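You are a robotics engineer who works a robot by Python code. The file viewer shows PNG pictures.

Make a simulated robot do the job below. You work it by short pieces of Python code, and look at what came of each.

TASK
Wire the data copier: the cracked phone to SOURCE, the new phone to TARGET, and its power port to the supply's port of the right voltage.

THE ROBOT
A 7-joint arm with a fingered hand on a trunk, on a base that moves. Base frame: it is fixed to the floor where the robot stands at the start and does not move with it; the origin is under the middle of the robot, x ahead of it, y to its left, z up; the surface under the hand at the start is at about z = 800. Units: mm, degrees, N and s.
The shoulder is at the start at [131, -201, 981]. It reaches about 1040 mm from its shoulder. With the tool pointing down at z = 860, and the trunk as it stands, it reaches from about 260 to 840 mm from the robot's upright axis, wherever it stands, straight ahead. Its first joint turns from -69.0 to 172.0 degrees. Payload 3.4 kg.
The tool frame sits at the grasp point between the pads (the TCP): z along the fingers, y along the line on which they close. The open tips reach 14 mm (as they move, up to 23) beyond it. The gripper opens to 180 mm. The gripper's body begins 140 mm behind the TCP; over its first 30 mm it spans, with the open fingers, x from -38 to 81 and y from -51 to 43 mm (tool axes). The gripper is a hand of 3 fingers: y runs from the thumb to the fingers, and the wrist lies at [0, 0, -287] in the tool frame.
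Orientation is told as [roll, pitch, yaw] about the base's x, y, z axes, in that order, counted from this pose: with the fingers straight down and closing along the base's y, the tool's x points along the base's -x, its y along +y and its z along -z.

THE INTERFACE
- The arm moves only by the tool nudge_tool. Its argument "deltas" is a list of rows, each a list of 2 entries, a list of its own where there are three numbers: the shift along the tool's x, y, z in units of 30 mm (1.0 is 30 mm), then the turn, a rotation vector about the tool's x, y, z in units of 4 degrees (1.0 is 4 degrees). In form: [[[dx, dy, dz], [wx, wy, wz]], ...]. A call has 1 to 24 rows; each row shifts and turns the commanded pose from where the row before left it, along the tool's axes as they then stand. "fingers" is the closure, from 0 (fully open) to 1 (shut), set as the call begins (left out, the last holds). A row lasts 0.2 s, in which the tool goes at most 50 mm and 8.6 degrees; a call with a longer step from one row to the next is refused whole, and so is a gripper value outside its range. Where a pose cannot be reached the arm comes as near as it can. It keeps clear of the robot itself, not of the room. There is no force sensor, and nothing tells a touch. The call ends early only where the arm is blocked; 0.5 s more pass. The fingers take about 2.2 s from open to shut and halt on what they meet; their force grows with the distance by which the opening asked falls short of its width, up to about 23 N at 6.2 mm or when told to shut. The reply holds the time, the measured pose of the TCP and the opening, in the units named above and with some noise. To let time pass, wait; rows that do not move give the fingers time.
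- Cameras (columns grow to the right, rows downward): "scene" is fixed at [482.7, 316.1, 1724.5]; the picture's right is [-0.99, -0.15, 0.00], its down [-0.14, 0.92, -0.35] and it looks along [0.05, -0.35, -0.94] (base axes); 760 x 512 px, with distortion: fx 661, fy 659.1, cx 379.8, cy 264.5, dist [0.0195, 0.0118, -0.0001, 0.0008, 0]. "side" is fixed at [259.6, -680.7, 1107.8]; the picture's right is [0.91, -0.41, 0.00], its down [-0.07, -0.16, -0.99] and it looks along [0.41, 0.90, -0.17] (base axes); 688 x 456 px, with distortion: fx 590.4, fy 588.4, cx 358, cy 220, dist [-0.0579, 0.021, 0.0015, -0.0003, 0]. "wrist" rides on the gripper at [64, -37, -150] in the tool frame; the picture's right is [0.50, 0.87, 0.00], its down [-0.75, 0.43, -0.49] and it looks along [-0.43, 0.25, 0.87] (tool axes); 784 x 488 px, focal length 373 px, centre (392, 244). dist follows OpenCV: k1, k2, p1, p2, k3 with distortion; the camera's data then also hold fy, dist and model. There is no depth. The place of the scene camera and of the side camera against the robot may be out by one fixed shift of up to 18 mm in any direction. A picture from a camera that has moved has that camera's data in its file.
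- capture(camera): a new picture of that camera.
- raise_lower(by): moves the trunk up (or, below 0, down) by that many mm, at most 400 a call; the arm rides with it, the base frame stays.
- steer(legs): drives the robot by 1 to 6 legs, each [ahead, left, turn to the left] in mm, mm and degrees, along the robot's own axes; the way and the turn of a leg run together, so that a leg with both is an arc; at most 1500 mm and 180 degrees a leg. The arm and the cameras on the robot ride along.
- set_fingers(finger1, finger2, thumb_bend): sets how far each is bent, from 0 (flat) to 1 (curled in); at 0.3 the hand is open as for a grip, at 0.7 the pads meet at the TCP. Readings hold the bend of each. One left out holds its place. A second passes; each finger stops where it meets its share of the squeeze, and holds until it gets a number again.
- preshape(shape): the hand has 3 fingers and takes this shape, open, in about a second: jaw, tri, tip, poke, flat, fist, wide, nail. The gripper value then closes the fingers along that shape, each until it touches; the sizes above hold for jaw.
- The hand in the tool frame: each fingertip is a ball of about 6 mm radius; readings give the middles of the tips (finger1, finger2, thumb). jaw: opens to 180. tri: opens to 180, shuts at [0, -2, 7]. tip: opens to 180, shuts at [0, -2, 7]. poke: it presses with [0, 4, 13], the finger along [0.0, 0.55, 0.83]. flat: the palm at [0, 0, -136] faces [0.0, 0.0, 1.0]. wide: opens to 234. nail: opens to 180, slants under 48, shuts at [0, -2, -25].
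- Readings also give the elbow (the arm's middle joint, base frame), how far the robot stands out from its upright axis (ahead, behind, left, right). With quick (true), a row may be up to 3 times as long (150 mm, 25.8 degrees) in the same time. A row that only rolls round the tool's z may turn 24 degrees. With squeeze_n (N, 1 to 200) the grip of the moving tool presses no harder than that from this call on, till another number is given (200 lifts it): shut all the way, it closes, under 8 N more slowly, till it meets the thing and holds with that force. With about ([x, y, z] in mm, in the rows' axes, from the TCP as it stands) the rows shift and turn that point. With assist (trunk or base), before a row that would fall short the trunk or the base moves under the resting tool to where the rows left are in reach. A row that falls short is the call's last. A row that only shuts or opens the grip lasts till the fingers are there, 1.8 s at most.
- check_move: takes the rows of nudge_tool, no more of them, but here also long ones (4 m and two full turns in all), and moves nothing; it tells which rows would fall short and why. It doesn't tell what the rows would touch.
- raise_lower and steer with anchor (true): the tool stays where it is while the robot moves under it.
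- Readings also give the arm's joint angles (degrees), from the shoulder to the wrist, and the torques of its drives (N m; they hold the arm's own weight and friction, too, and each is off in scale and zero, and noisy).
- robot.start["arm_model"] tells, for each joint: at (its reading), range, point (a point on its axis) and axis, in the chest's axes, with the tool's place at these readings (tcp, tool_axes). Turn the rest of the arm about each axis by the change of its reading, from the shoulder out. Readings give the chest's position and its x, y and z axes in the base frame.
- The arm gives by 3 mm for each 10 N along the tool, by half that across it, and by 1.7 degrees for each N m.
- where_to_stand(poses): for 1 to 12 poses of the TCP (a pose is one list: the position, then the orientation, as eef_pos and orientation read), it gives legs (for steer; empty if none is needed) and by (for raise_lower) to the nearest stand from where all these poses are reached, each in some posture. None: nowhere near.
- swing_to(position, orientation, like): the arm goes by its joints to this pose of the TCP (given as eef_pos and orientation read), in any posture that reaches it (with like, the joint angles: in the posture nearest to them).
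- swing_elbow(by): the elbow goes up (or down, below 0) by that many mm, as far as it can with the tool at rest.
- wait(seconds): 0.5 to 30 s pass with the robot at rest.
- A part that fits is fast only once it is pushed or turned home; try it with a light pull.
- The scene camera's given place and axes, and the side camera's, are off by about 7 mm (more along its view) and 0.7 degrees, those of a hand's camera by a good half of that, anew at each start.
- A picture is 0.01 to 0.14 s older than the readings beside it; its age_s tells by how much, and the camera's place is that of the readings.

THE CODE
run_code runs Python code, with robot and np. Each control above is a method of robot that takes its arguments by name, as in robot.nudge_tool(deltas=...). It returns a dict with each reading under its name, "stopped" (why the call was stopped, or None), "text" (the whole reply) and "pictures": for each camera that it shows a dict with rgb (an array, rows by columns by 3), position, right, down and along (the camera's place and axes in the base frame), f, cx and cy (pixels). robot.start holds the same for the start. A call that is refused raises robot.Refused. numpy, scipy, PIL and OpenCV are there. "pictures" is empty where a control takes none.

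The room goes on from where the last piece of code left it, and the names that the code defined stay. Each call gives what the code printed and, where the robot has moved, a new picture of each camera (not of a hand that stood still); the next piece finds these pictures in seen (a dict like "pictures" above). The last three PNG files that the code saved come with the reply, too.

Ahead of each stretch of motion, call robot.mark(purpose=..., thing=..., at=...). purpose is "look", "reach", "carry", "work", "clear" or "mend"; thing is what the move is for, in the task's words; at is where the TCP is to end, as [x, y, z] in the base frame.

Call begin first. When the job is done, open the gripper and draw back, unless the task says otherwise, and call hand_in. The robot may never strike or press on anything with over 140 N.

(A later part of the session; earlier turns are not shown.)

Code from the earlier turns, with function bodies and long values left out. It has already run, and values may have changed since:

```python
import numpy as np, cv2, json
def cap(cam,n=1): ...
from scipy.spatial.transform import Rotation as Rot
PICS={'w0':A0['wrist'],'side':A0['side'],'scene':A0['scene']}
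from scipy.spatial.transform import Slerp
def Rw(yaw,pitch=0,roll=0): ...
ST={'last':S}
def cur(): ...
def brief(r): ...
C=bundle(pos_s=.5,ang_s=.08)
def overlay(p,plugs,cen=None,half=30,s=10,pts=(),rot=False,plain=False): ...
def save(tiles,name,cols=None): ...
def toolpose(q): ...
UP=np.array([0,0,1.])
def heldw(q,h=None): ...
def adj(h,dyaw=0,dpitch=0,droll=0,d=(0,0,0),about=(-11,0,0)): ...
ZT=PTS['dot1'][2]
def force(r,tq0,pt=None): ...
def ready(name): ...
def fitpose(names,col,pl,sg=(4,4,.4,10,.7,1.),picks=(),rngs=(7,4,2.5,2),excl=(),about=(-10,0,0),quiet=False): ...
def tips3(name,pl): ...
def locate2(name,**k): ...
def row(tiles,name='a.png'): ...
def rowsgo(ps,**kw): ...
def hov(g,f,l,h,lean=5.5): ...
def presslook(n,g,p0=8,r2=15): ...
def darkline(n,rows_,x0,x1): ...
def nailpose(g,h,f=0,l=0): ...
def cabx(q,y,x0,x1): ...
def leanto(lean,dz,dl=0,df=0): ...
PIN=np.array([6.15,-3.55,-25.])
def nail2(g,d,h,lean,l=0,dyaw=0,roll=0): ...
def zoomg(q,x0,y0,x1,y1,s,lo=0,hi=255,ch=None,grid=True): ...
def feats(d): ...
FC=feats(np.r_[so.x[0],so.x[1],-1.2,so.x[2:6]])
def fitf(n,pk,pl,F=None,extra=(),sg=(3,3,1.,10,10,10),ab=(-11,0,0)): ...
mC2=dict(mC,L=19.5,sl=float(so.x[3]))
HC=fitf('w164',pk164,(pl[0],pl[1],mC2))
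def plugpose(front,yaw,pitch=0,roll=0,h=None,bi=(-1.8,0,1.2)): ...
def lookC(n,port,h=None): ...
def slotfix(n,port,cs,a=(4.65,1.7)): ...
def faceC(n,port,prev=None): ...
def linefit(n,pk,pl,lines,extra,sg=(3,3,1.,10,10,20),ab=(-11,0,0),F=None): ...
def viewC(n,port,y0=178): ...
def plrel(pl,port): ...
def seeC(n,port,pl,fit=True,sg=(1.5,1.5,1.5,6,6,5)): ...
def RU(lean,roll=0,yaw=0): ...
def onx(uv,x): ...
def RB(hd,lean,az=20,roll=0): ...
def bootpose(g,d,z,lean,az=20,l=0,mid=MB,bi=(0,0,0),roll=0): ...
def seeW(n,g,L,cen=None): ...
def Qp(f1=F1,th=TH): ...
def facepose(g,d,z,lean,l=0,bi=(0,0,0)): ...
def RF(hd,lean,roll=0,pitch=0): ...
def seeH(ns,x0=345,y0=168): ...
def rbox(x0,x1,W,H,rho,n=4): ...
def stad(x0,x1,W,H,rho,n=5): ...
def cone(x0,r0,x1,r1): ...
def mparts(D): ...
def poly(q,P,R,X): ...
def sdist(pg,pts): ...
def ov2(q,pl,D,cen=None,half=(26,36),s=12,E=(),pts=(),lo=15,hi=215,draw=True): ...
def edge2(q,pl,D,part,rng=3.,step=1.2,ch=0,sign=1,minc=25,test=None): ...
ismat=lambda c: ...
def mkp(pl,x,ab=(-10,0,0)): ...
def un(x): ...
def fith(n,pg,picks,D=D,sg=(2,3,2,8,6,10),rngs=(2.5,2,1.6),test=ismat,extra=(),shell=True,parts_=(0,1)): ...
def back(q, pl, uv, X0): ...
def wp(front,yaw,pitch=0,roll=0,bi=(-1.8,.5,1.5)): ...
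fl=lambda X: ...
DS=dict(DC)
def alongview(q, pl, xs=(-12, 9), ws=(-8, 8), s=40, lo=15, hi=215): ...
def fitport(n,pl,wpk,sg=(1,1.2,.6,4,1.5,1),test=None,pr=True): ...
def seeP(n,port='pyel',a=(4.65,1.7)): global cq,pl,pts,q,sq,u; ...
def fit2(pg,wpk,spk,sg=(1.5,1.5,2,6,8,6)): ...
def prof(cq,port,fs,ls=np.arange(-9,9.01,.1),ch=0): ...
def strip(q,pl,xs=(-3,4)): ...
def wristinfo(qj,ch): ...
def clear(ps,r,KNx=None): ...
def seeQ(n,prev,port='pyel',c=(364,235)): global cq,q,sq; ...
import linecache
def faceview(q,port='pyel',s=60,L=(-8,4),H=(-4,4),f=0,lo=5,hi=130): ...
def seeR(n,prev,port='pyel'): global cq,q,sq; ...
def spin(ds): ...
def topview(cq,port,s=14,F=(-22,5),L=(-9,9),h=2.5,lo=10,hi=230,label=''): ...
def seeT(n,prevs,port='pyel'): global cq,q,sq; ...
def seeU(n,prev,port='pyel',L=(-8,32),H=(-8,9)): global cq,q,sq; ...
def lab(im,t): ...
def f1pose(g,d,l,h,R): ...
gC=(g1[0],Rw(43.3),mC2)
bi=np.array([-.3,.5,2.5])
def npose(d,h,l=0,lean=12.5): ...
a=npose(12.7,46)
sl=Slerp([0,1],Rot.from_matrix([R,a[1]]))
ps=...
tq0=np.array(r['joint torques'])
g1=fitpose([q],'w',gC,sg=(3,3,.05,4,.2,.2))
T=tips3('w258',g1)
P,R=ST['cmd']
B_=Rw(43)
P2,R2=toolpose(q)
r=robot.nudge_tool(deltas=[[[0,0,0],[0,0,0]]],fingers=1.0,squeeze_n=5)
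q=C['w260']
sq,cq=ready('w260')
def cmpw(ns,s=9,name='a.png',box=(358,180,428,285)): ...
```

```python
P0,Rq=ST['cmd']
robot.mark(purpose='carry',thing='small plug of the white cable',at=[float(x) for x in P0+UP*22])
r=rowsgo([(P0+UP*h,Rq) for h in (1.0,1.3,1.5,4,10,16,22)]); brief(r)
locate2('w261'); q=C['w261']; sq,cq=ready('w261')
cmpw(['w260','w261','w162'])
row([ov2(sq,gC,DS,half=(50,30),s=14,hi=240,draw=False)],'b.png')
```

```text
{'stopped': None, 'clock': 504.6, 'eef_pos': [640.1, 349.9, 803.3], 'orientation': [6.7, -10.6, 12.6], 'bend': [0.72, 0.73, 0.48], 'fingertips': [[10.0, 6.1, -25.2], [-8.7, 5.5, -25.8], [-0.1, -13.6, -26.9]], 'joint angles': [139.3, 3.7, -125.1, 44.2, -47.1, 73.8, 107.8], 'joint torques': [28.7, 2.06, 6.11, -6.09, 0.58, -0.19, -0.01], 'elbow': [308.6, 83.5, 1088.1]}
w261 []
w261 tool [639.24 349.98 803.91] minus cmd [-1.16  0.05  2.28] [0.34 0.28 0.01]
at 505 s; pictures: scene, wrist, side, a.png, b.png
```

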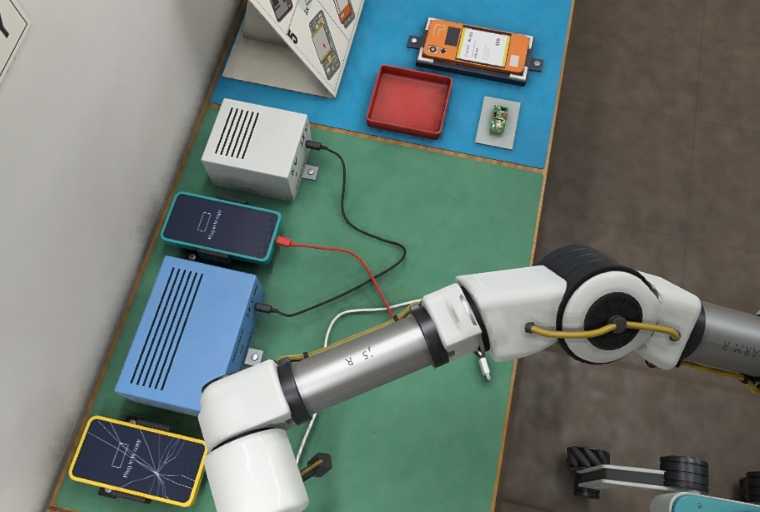

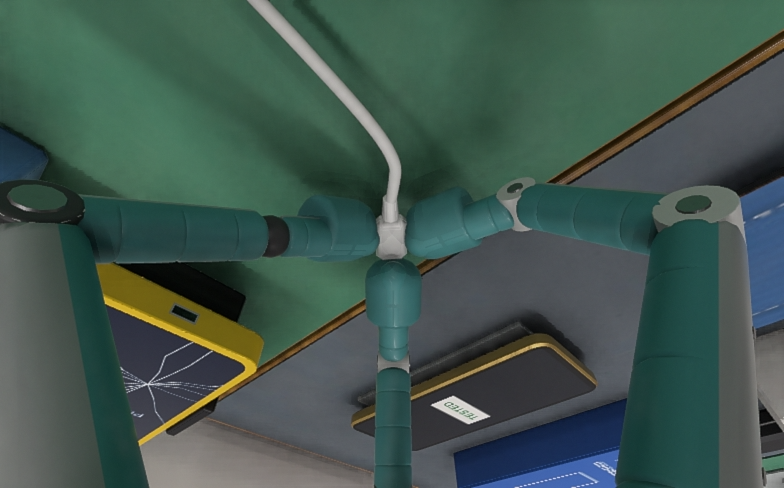

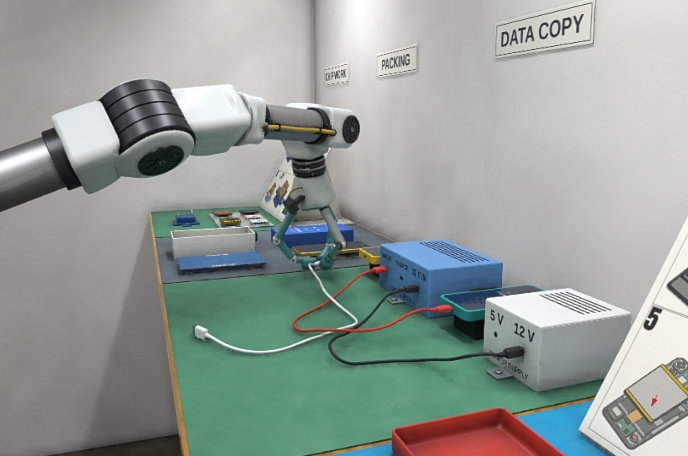

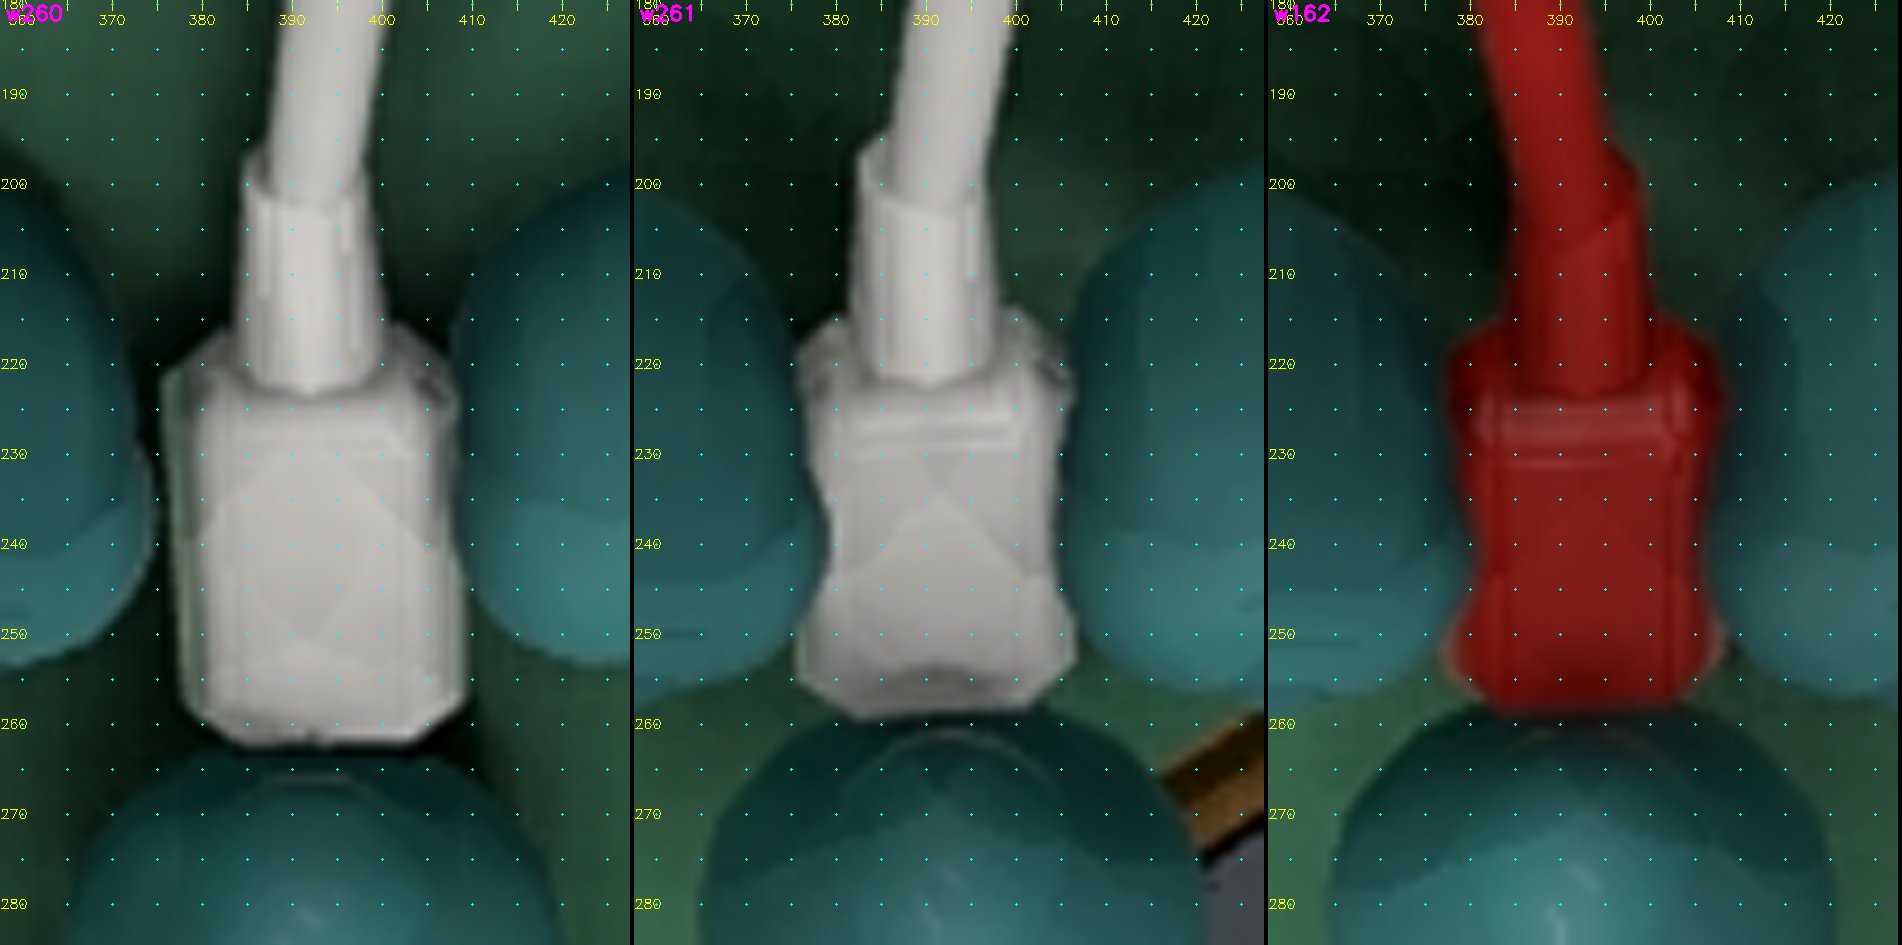

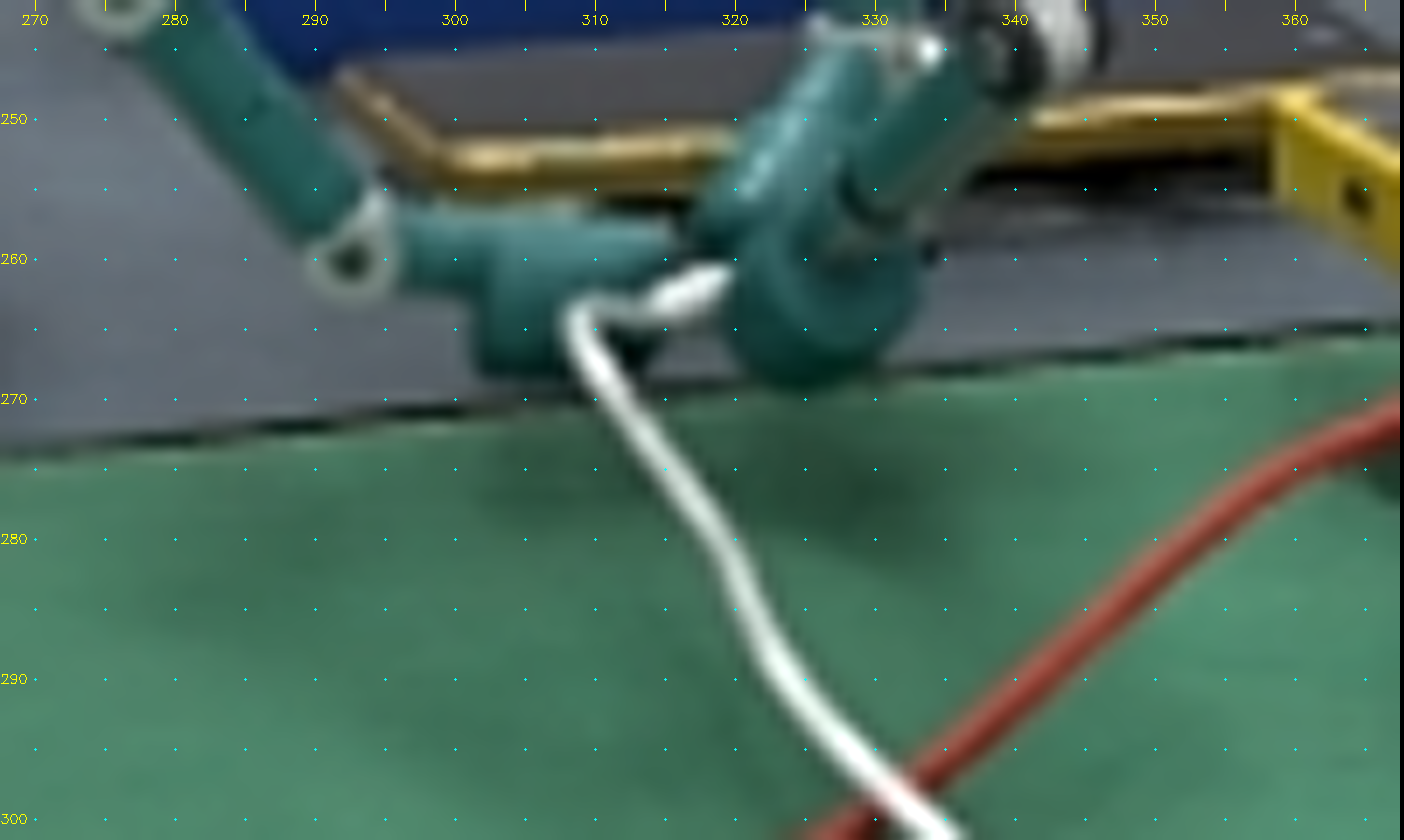

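```python
P0,Rq=ST['cmd']; pin=np.array([5.2,-3.,-25.]); a=P0+Rq@pin; B=Rw(43)
def leanto(lean,dz,dl=0,df=0):
    Q=B@Rw(0,-lean,0)@B.T@Rq; return (a+UP*dz+B@[df,dl,0]-Q@pin,Q)
r=rowsgo([leanto(5.5,2),leanto(11,4)],squeeze_n=10); brief(r)
qa=cap('wrist',1); C['w261b']=qa
r=robot.set_fingers(finger2=0.0); ST['last']=r; print(r['bend'],r['fingertips'],r['clock'])
locate2('w262'); q=C['w262']; sq,cq=ready('w262')
cmpw(['w261b','w262','w163'])
row([ov2(sq,gC,DS,half=(50,30),s=14,hi=240,draw=False)],'b.png')
```

```text
{'stopped': None, 'clock': 505.5, 'eef_pos': [640.9, 352.8, 810.9], 'orientation': [12.6, -20.1, 10.9], 'bend': [0.73, 0.73, 0.48], 'fingertips': [[10.0, 6.1, -25.2], [-8.9, 4.8, -26.6], [-0.9, -12.1, -27.3]], 'joint angles': [142.4, 12.5, -123.0, 60.6, -51.5, 58.6, 113.6], 'joint torques': [26.63, 1.19, 7.47, -5.54, 0.72, -0.31, -0.08], 'elbow': [294.8, 27.7, 1106.3]}
[0.73, 0.58, 0.48] [[9.3, 6.7, -24.6], [-34.2, 19.7, -15.3], [-0.9, -12.1, -27.3]] 506.8
w262 []
w262 tool [640.55 353.17 810.83] minus cmd [-2.93  0.37  2.63] [0.2  0.22 0.  ]
at 507 s; pictures: scene, wrist, side, a.png, b.png
```

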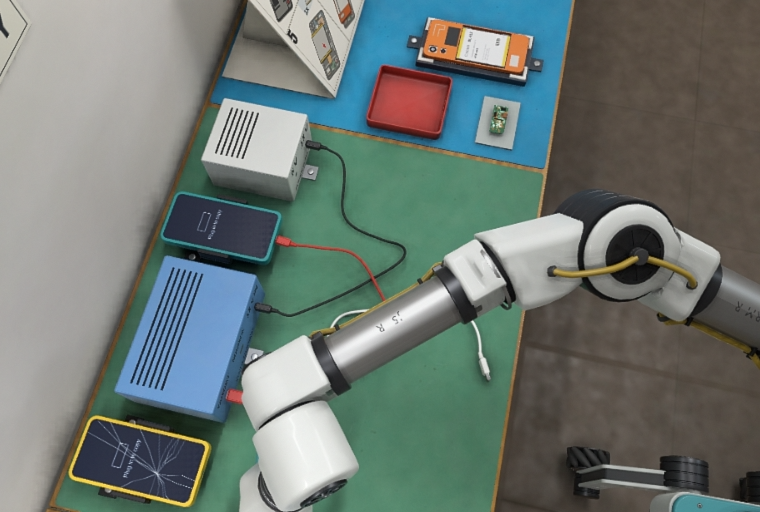

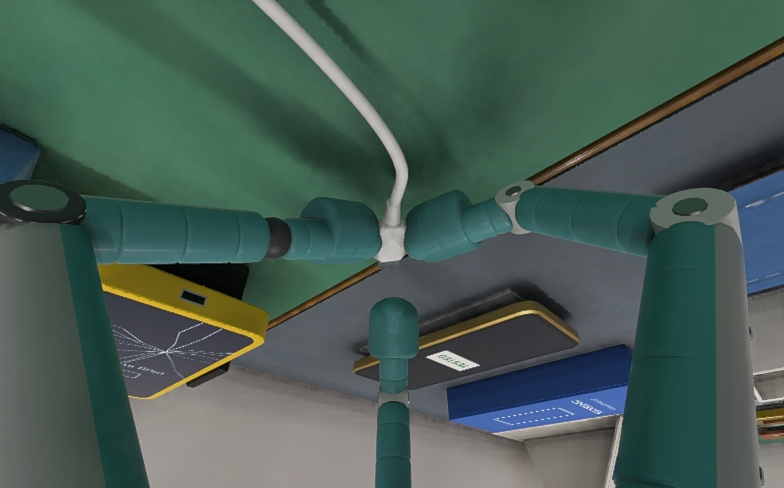

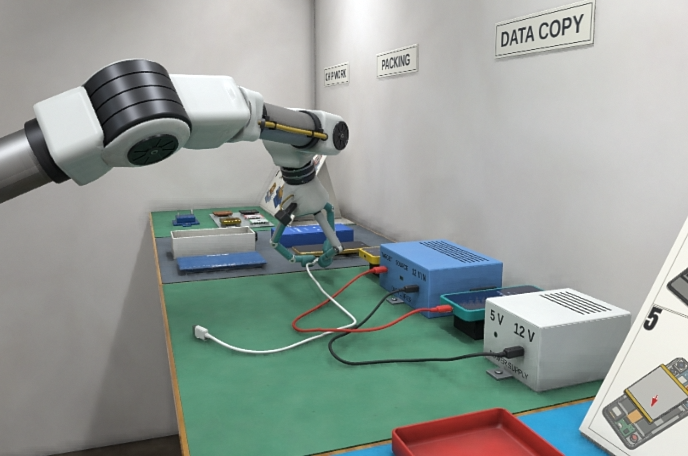

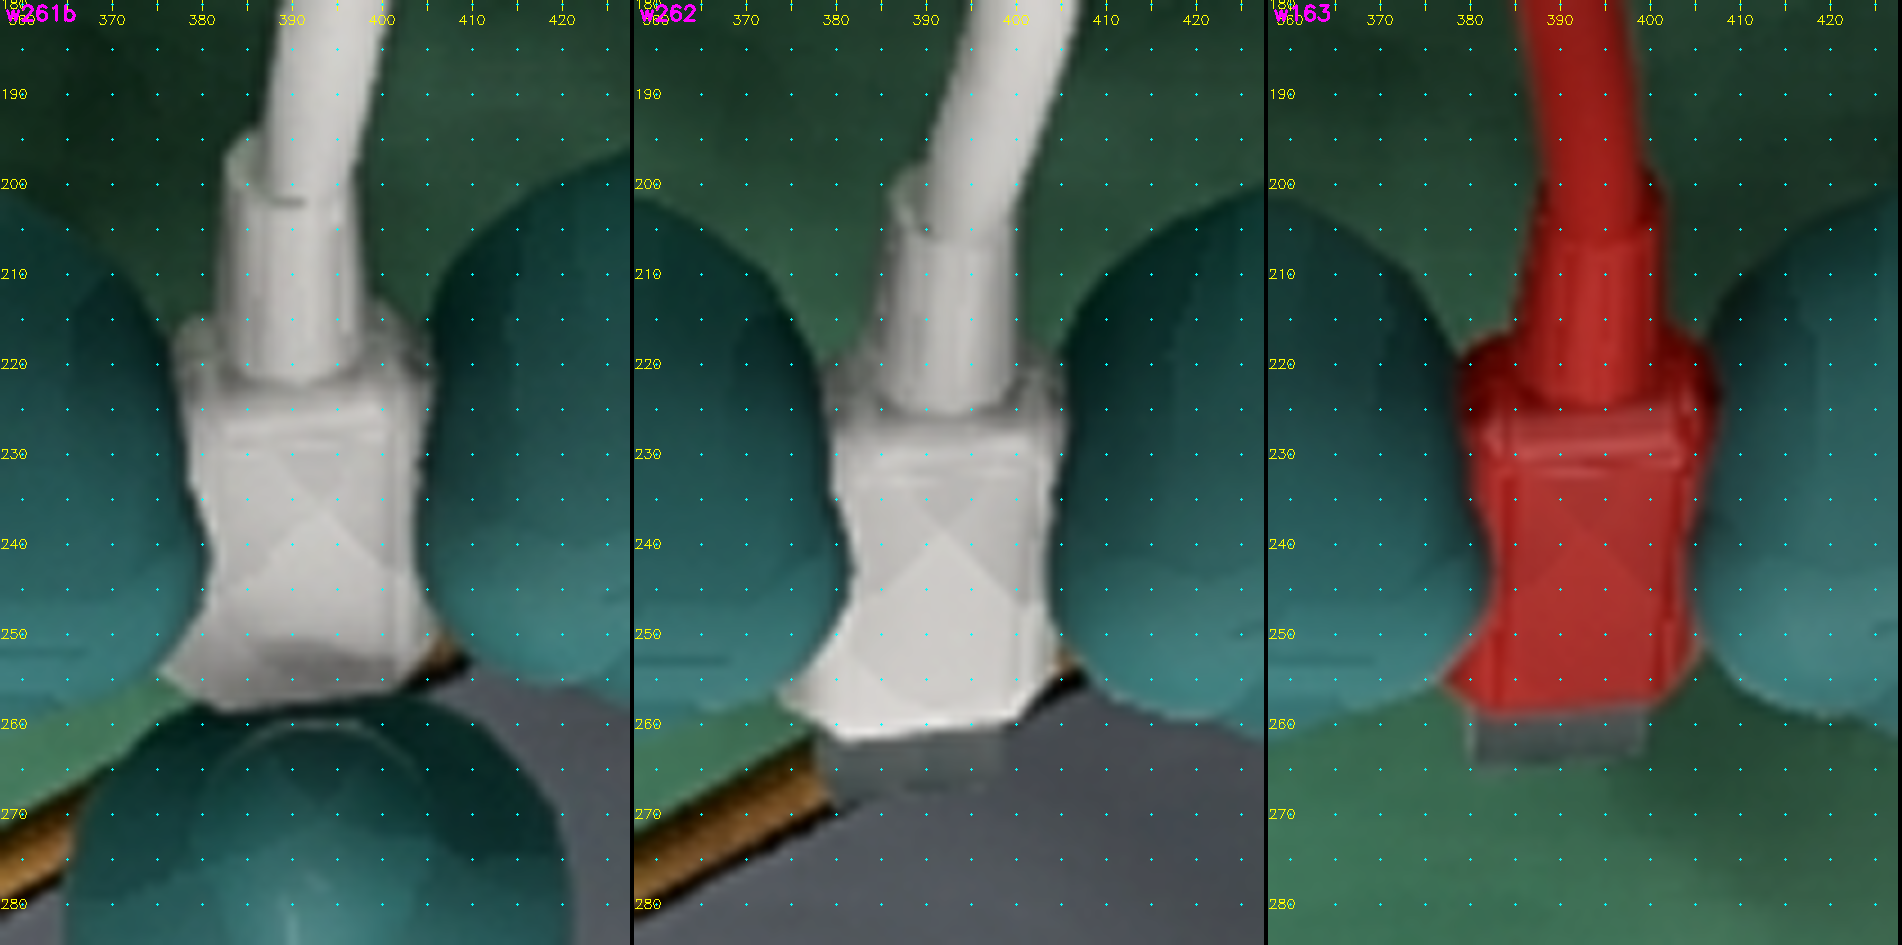

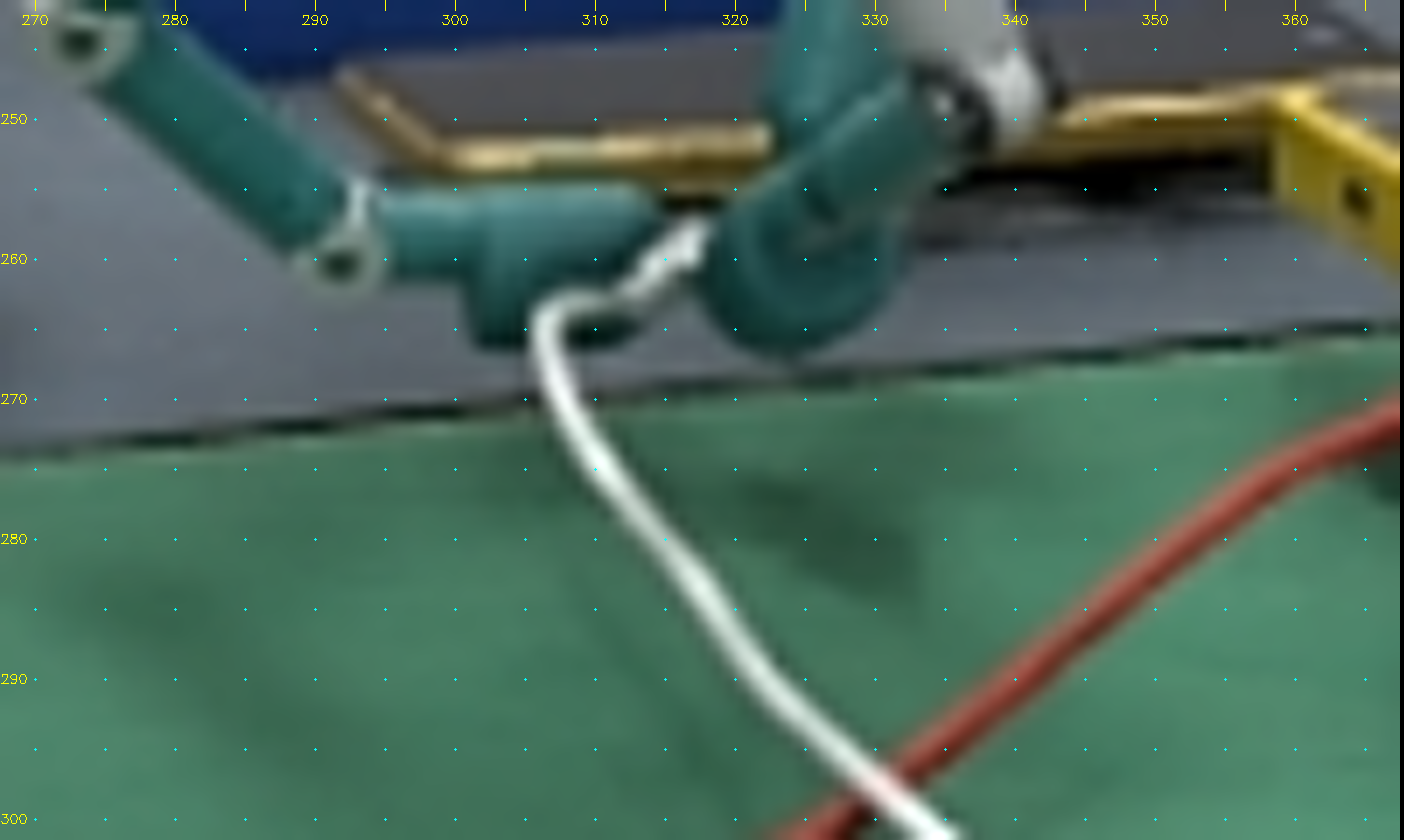

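```python
for i in range(4):
    r=robot.set_fingers(finger2=0.0); ST['last']=r; t=np.array(r['fingertips']); print(r['bend'],r['fingertips'],r['clock'],r['stopped'])
    if np.hypot(*t[1,:2])>100 or abs(t[0,2]+25)>4 or np.linalg.norm(t[0]-t[2])<16: break
locate2('w263'); q=C['w263']; sq,cq=ready('w263')
cmpw(['w262','w263','w164'])
save([lab(zoomg(C[n],362,190,422,295,6,15,190,grid=False),n) for n in ['w%d'%i for i in range(165,175)]],'b.png',5)
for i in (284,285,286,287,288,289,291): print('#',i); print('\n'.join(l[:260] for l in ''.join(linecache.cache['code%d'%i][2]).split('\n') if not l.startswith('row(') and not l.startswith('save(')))
```

```text
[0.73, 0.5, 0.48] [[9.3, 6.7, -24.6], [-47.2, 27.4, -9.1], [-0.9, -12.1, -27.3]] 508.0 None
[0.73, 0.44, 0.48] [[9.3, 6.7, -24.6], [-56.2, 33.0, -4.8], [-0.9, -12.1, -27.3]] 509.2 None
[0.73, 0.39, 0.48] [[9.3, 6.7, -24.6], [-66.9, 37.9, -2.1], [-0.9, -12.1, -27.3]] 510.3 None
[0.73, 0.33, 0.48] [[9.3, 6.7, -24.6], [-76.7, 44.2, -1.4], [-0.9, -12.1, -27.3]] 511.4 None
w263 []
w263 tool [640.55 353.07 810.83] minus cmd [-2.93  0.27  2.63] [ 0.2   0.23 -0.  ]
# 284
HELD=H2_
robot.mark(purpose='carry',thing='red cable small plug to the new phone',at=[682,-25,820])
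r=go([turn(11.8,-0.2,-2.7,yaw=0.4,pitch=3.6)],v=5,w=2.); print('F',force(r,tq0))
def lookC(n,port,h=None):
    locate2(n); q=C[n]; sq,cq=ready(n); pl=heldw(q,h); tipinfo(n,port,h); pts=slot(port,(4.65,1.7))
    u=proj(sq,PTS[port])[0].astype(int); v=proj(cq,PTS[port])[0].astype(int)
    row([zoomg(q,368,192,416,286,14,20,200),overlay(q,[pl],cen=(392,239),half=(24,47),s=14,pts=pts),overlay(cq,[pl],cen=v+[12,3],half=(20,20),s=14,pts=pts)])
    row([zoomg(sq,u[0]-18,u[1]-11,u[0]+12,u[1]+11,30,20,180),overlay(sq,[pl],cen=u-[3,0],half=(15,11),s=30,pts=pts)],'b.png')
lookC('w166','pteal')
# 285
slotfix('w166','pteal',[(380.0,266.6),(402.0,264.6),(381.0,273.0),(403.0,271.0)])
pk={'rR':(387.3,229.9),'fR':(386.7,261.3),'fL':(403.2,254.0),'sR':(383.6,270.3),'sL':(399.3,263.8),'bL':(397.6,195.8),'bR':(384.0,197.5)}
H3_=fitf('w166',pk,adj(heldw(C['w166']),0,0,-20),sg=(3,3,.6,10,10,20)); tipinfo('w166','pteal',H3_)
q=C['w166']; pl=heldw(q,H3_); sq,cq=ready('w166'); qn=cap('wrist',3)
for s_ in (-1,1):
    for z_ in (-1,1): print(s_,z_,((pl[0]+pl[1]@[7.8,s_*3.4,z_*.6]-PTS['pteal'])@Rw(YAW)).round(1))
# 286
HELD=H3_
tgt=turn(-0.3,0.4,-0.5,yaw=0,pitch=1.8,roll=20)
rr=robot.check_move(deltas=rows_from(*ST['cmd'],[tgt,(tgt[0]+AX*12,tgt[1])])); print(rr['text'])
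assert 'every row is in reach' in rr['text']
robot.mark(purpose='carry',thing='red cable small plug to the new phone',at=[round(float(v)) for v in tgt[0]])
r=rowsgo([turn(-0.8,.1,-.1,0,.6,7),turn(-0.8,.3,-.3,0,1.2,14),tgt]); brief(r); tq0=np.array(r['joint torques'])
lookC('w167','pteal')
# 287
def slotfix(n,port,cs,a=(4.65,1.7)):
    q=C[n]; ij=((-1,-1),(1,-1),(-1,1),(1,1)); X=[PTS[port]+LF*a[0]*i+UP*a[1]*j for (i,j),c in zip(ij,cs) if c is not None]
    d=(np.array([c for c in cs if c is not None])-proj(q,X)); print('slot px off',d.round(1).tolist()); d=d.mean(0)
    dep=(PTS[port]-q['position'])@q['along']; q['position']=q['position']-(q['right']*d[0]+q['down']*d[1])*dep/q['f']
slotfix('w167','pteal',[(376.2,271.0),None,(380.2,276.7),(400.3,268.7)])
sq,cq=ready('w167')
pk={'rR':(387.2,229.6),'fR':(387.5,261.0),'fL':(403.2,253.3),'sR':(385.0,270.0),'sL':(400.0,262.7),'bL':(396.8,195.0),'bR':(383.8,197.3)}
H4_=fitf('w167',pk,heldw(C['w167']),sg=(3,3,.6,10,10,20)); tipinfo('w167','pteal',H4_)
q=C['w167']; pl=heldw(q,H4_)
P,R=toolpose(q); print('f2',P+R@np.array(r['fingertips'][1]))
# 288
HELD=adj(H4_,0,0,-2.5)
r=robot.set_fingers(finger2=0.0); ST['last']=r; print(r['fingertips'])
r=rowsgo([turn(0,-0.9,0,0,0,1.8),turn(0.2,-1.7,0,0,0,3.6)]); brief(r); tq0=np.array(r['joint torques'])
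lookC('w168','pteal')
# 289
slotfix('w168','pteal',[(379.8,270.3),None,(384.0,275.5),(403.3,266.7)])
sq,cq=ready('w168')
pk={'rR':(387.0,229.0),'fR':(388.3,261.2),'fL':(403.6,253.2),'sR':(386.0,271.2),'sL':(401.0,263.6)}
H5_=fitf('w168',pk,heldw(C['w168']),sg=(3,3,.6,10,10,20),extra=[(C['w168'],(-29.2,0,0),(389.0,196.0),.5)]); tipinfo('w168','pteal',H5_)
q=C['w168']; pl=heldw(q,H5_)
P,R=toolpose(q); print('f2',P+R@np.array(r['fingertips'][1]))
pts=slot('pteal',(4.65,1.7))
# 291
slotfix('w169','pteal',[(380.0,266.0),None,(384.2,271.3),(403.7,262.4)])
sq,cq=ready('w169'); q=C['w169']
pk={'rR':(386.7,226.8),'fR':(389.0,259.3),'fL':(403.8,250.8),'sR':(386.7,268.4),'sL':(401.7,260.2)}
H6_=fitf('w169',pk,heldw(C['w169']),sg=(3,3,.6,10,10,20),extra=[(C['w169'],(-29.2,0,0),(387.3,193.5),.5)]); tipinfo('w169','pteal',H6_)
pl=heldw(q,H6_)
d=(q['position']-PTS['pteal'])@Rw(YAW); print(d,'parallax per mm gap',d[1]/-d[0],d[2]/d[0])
at 511 s; pictures: scene, wrist, side, a.png, b.png
```

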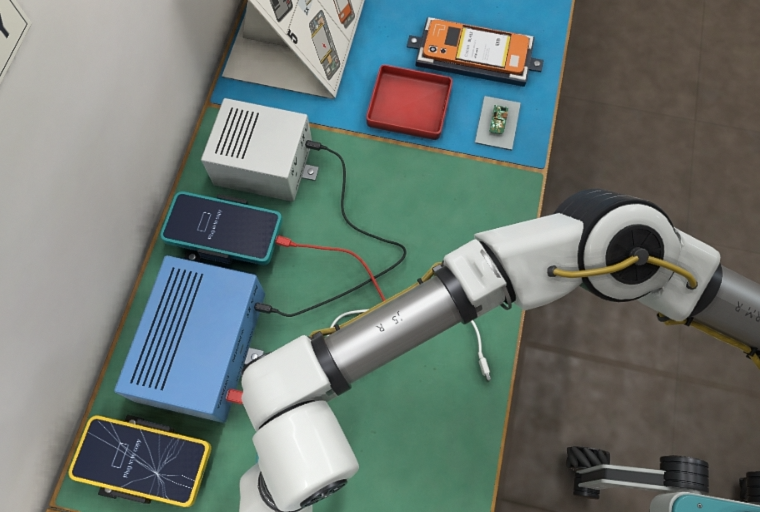

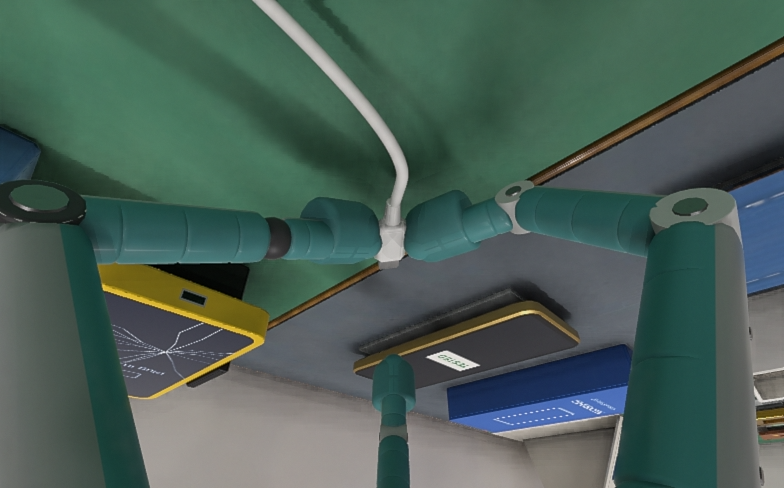

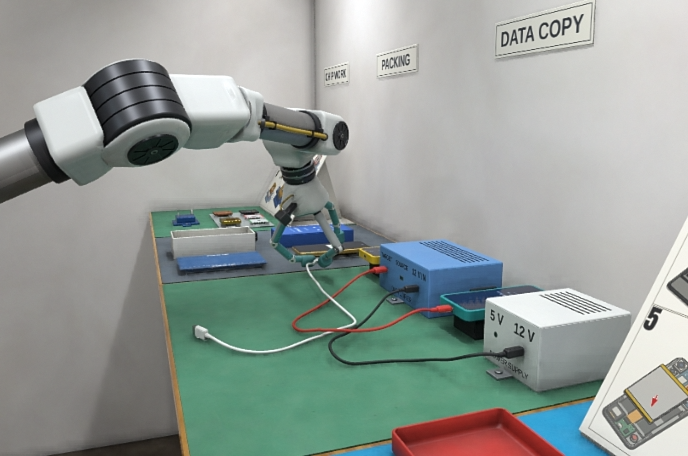

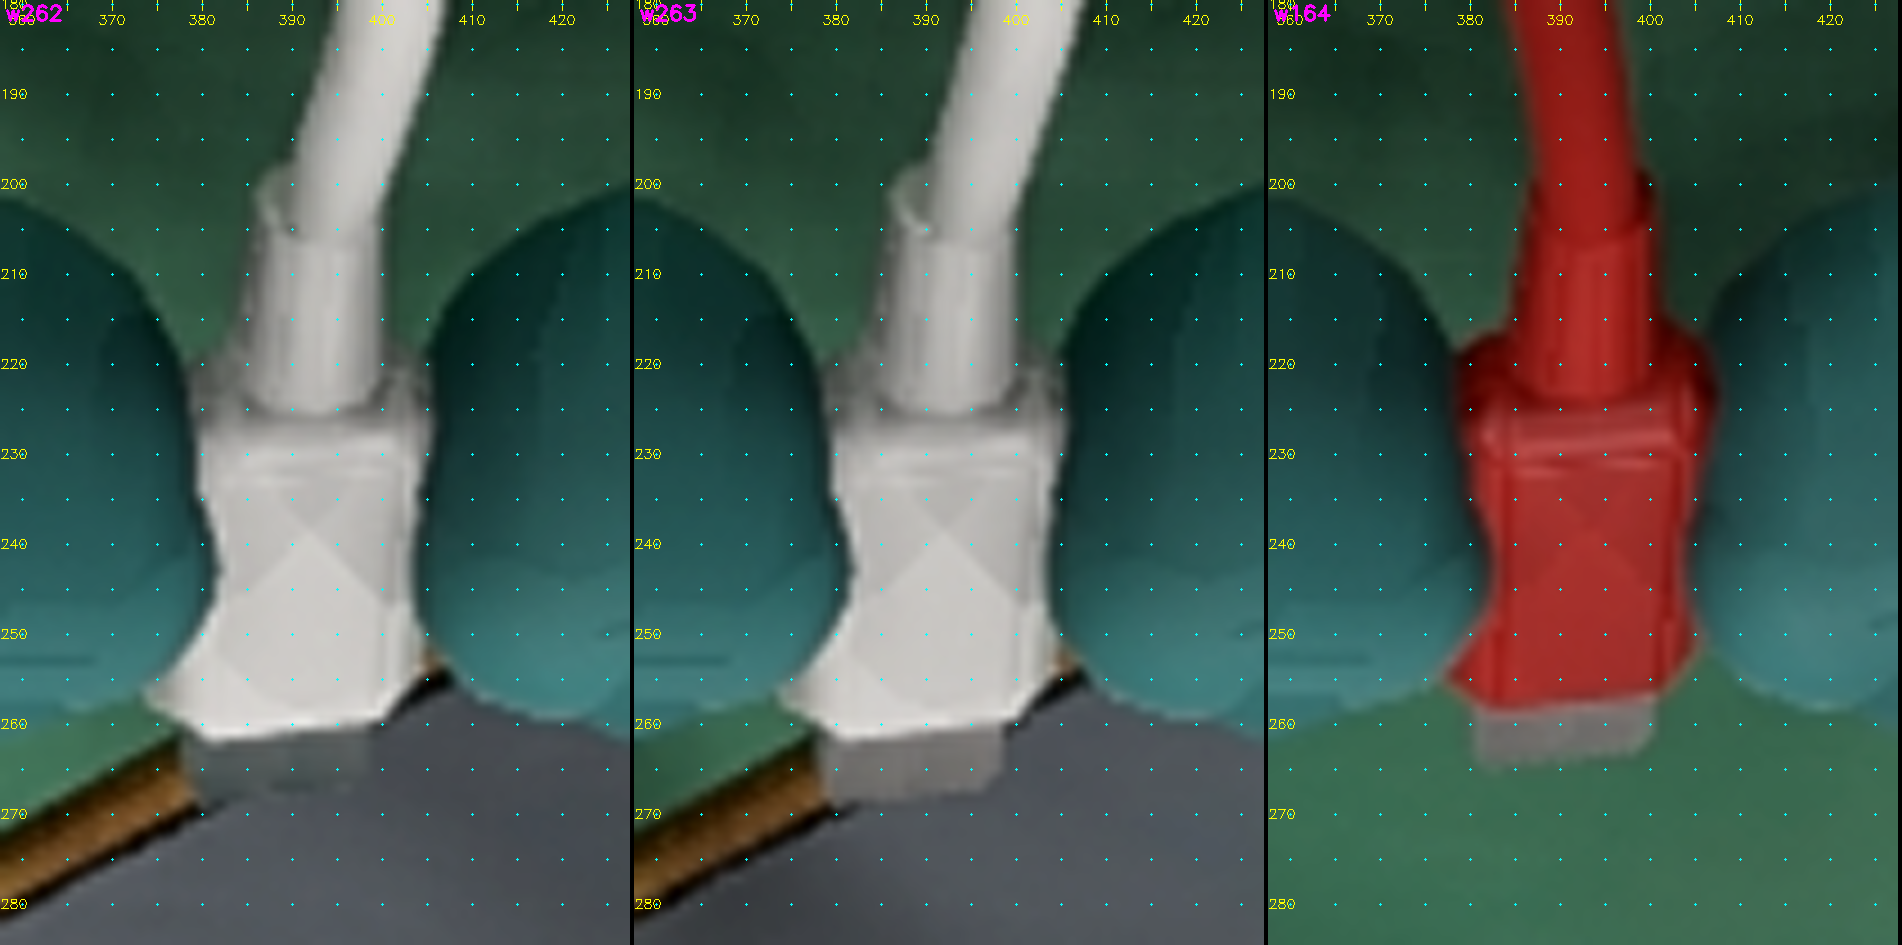

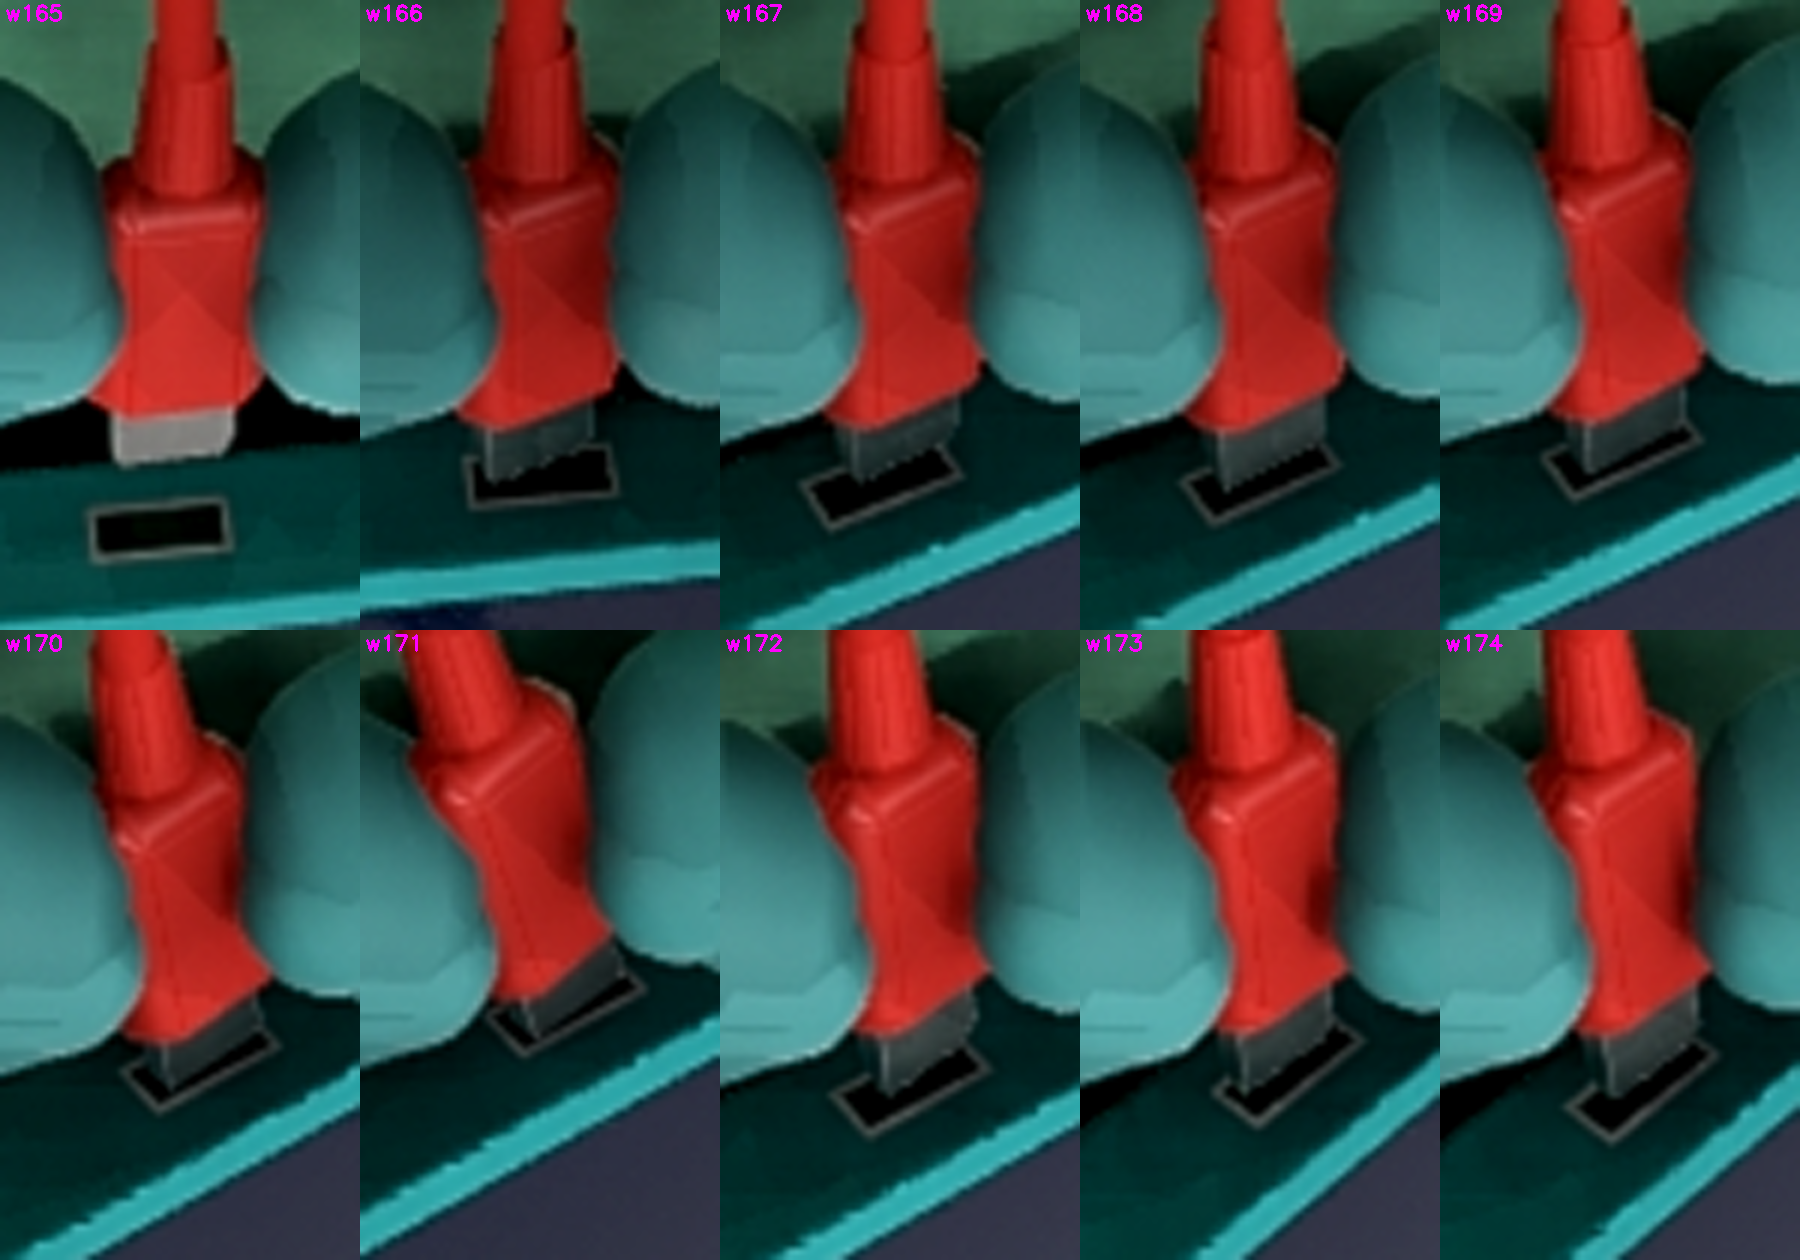

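```python
import linecache, inspect
row([lab(zoomg(C['w164'],372,192,414,276,14,30,220),'w164'),lab(zoomg(C['w263'],372,192,414,276,14,30,255),'w263'),lab(zoomg(C['w263'],372,192,414,276,14,120,255),'w263')])
sq,cq=ready('w263'); pl=heldw(C['w263'],adj(HC,1.2,0,0))
row([overlay(C['w263'],[pl],cen=(390,235),half=(24,44),s=11),overlay(sq,[pl],half=(18,18),s=18),overlay(cq,[pl],half=(18,18),s=18)],'b.png')
print(FC); print(pl[0],Rot.from_matrix(pl[1]).as_euler('ZYX',degrees=True)); print(ST['cmd'][0], cur()[0]); print(PICS['w164']['tips'],PICS['w263']['tips'],PICS['w165']['tips'],PICS['w166']['tips'])
```

```text
{'rR': (np.float64(-17.781663258240094), np.float64(-3.5493689296082995), 3.7), 'rL': (np.float64(-17.781663258240094), np.float64(3.5493689296082995), 3.7), 'fR': (np.float64(-1.2), np.float64(-3.5493689296082995), 3.7), 'fL': (np.float64(-1.2), np.float64(3.5493689296082995), 3.7), 'sR': (np.float64(7.814723730278883), np.float64(-3.5579513115690307), 0.6), 'sL': (np.float64(7.814723730278883), np.float64(3.5579513115690307), 0.6), 'bt': (np.float64(-29.159972435385324), 0, 2.4), 'bL': (np.float64(-29.159972435385324), 2.5, 0), 'bR': (np.float64(-29.159972435385324), -2.5, 0), 'ro': (np.float64(-20.594327391206342), 0, 3.1)}
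[639.28 351.09 828.94] [42.03 -1.56 -6.88]
[643.48 352.8  808.2 ] [640.8 352.7 810.6]
[[  9.8   6.7 -24.9]
 [-97.4  55.9  -3.5]
 [  0.  -10.2 -26.6]] [[  9.3   6.7 -24.6]
 [-76.7  44.2  -1.4]
 [ -0.9 -12.1 -27.3]] [[  9.9   5.4 -25.4]
 [-96.2  56.5  -4. ]
 [  0.  -10.2 -26.6]] [[  9.9   5.4 -25.4]
 [-96.2  56.5  -4. ]
 [  0.3 -10.1 -27.1]]
at 511 s; pictures: a.png, b.png
```

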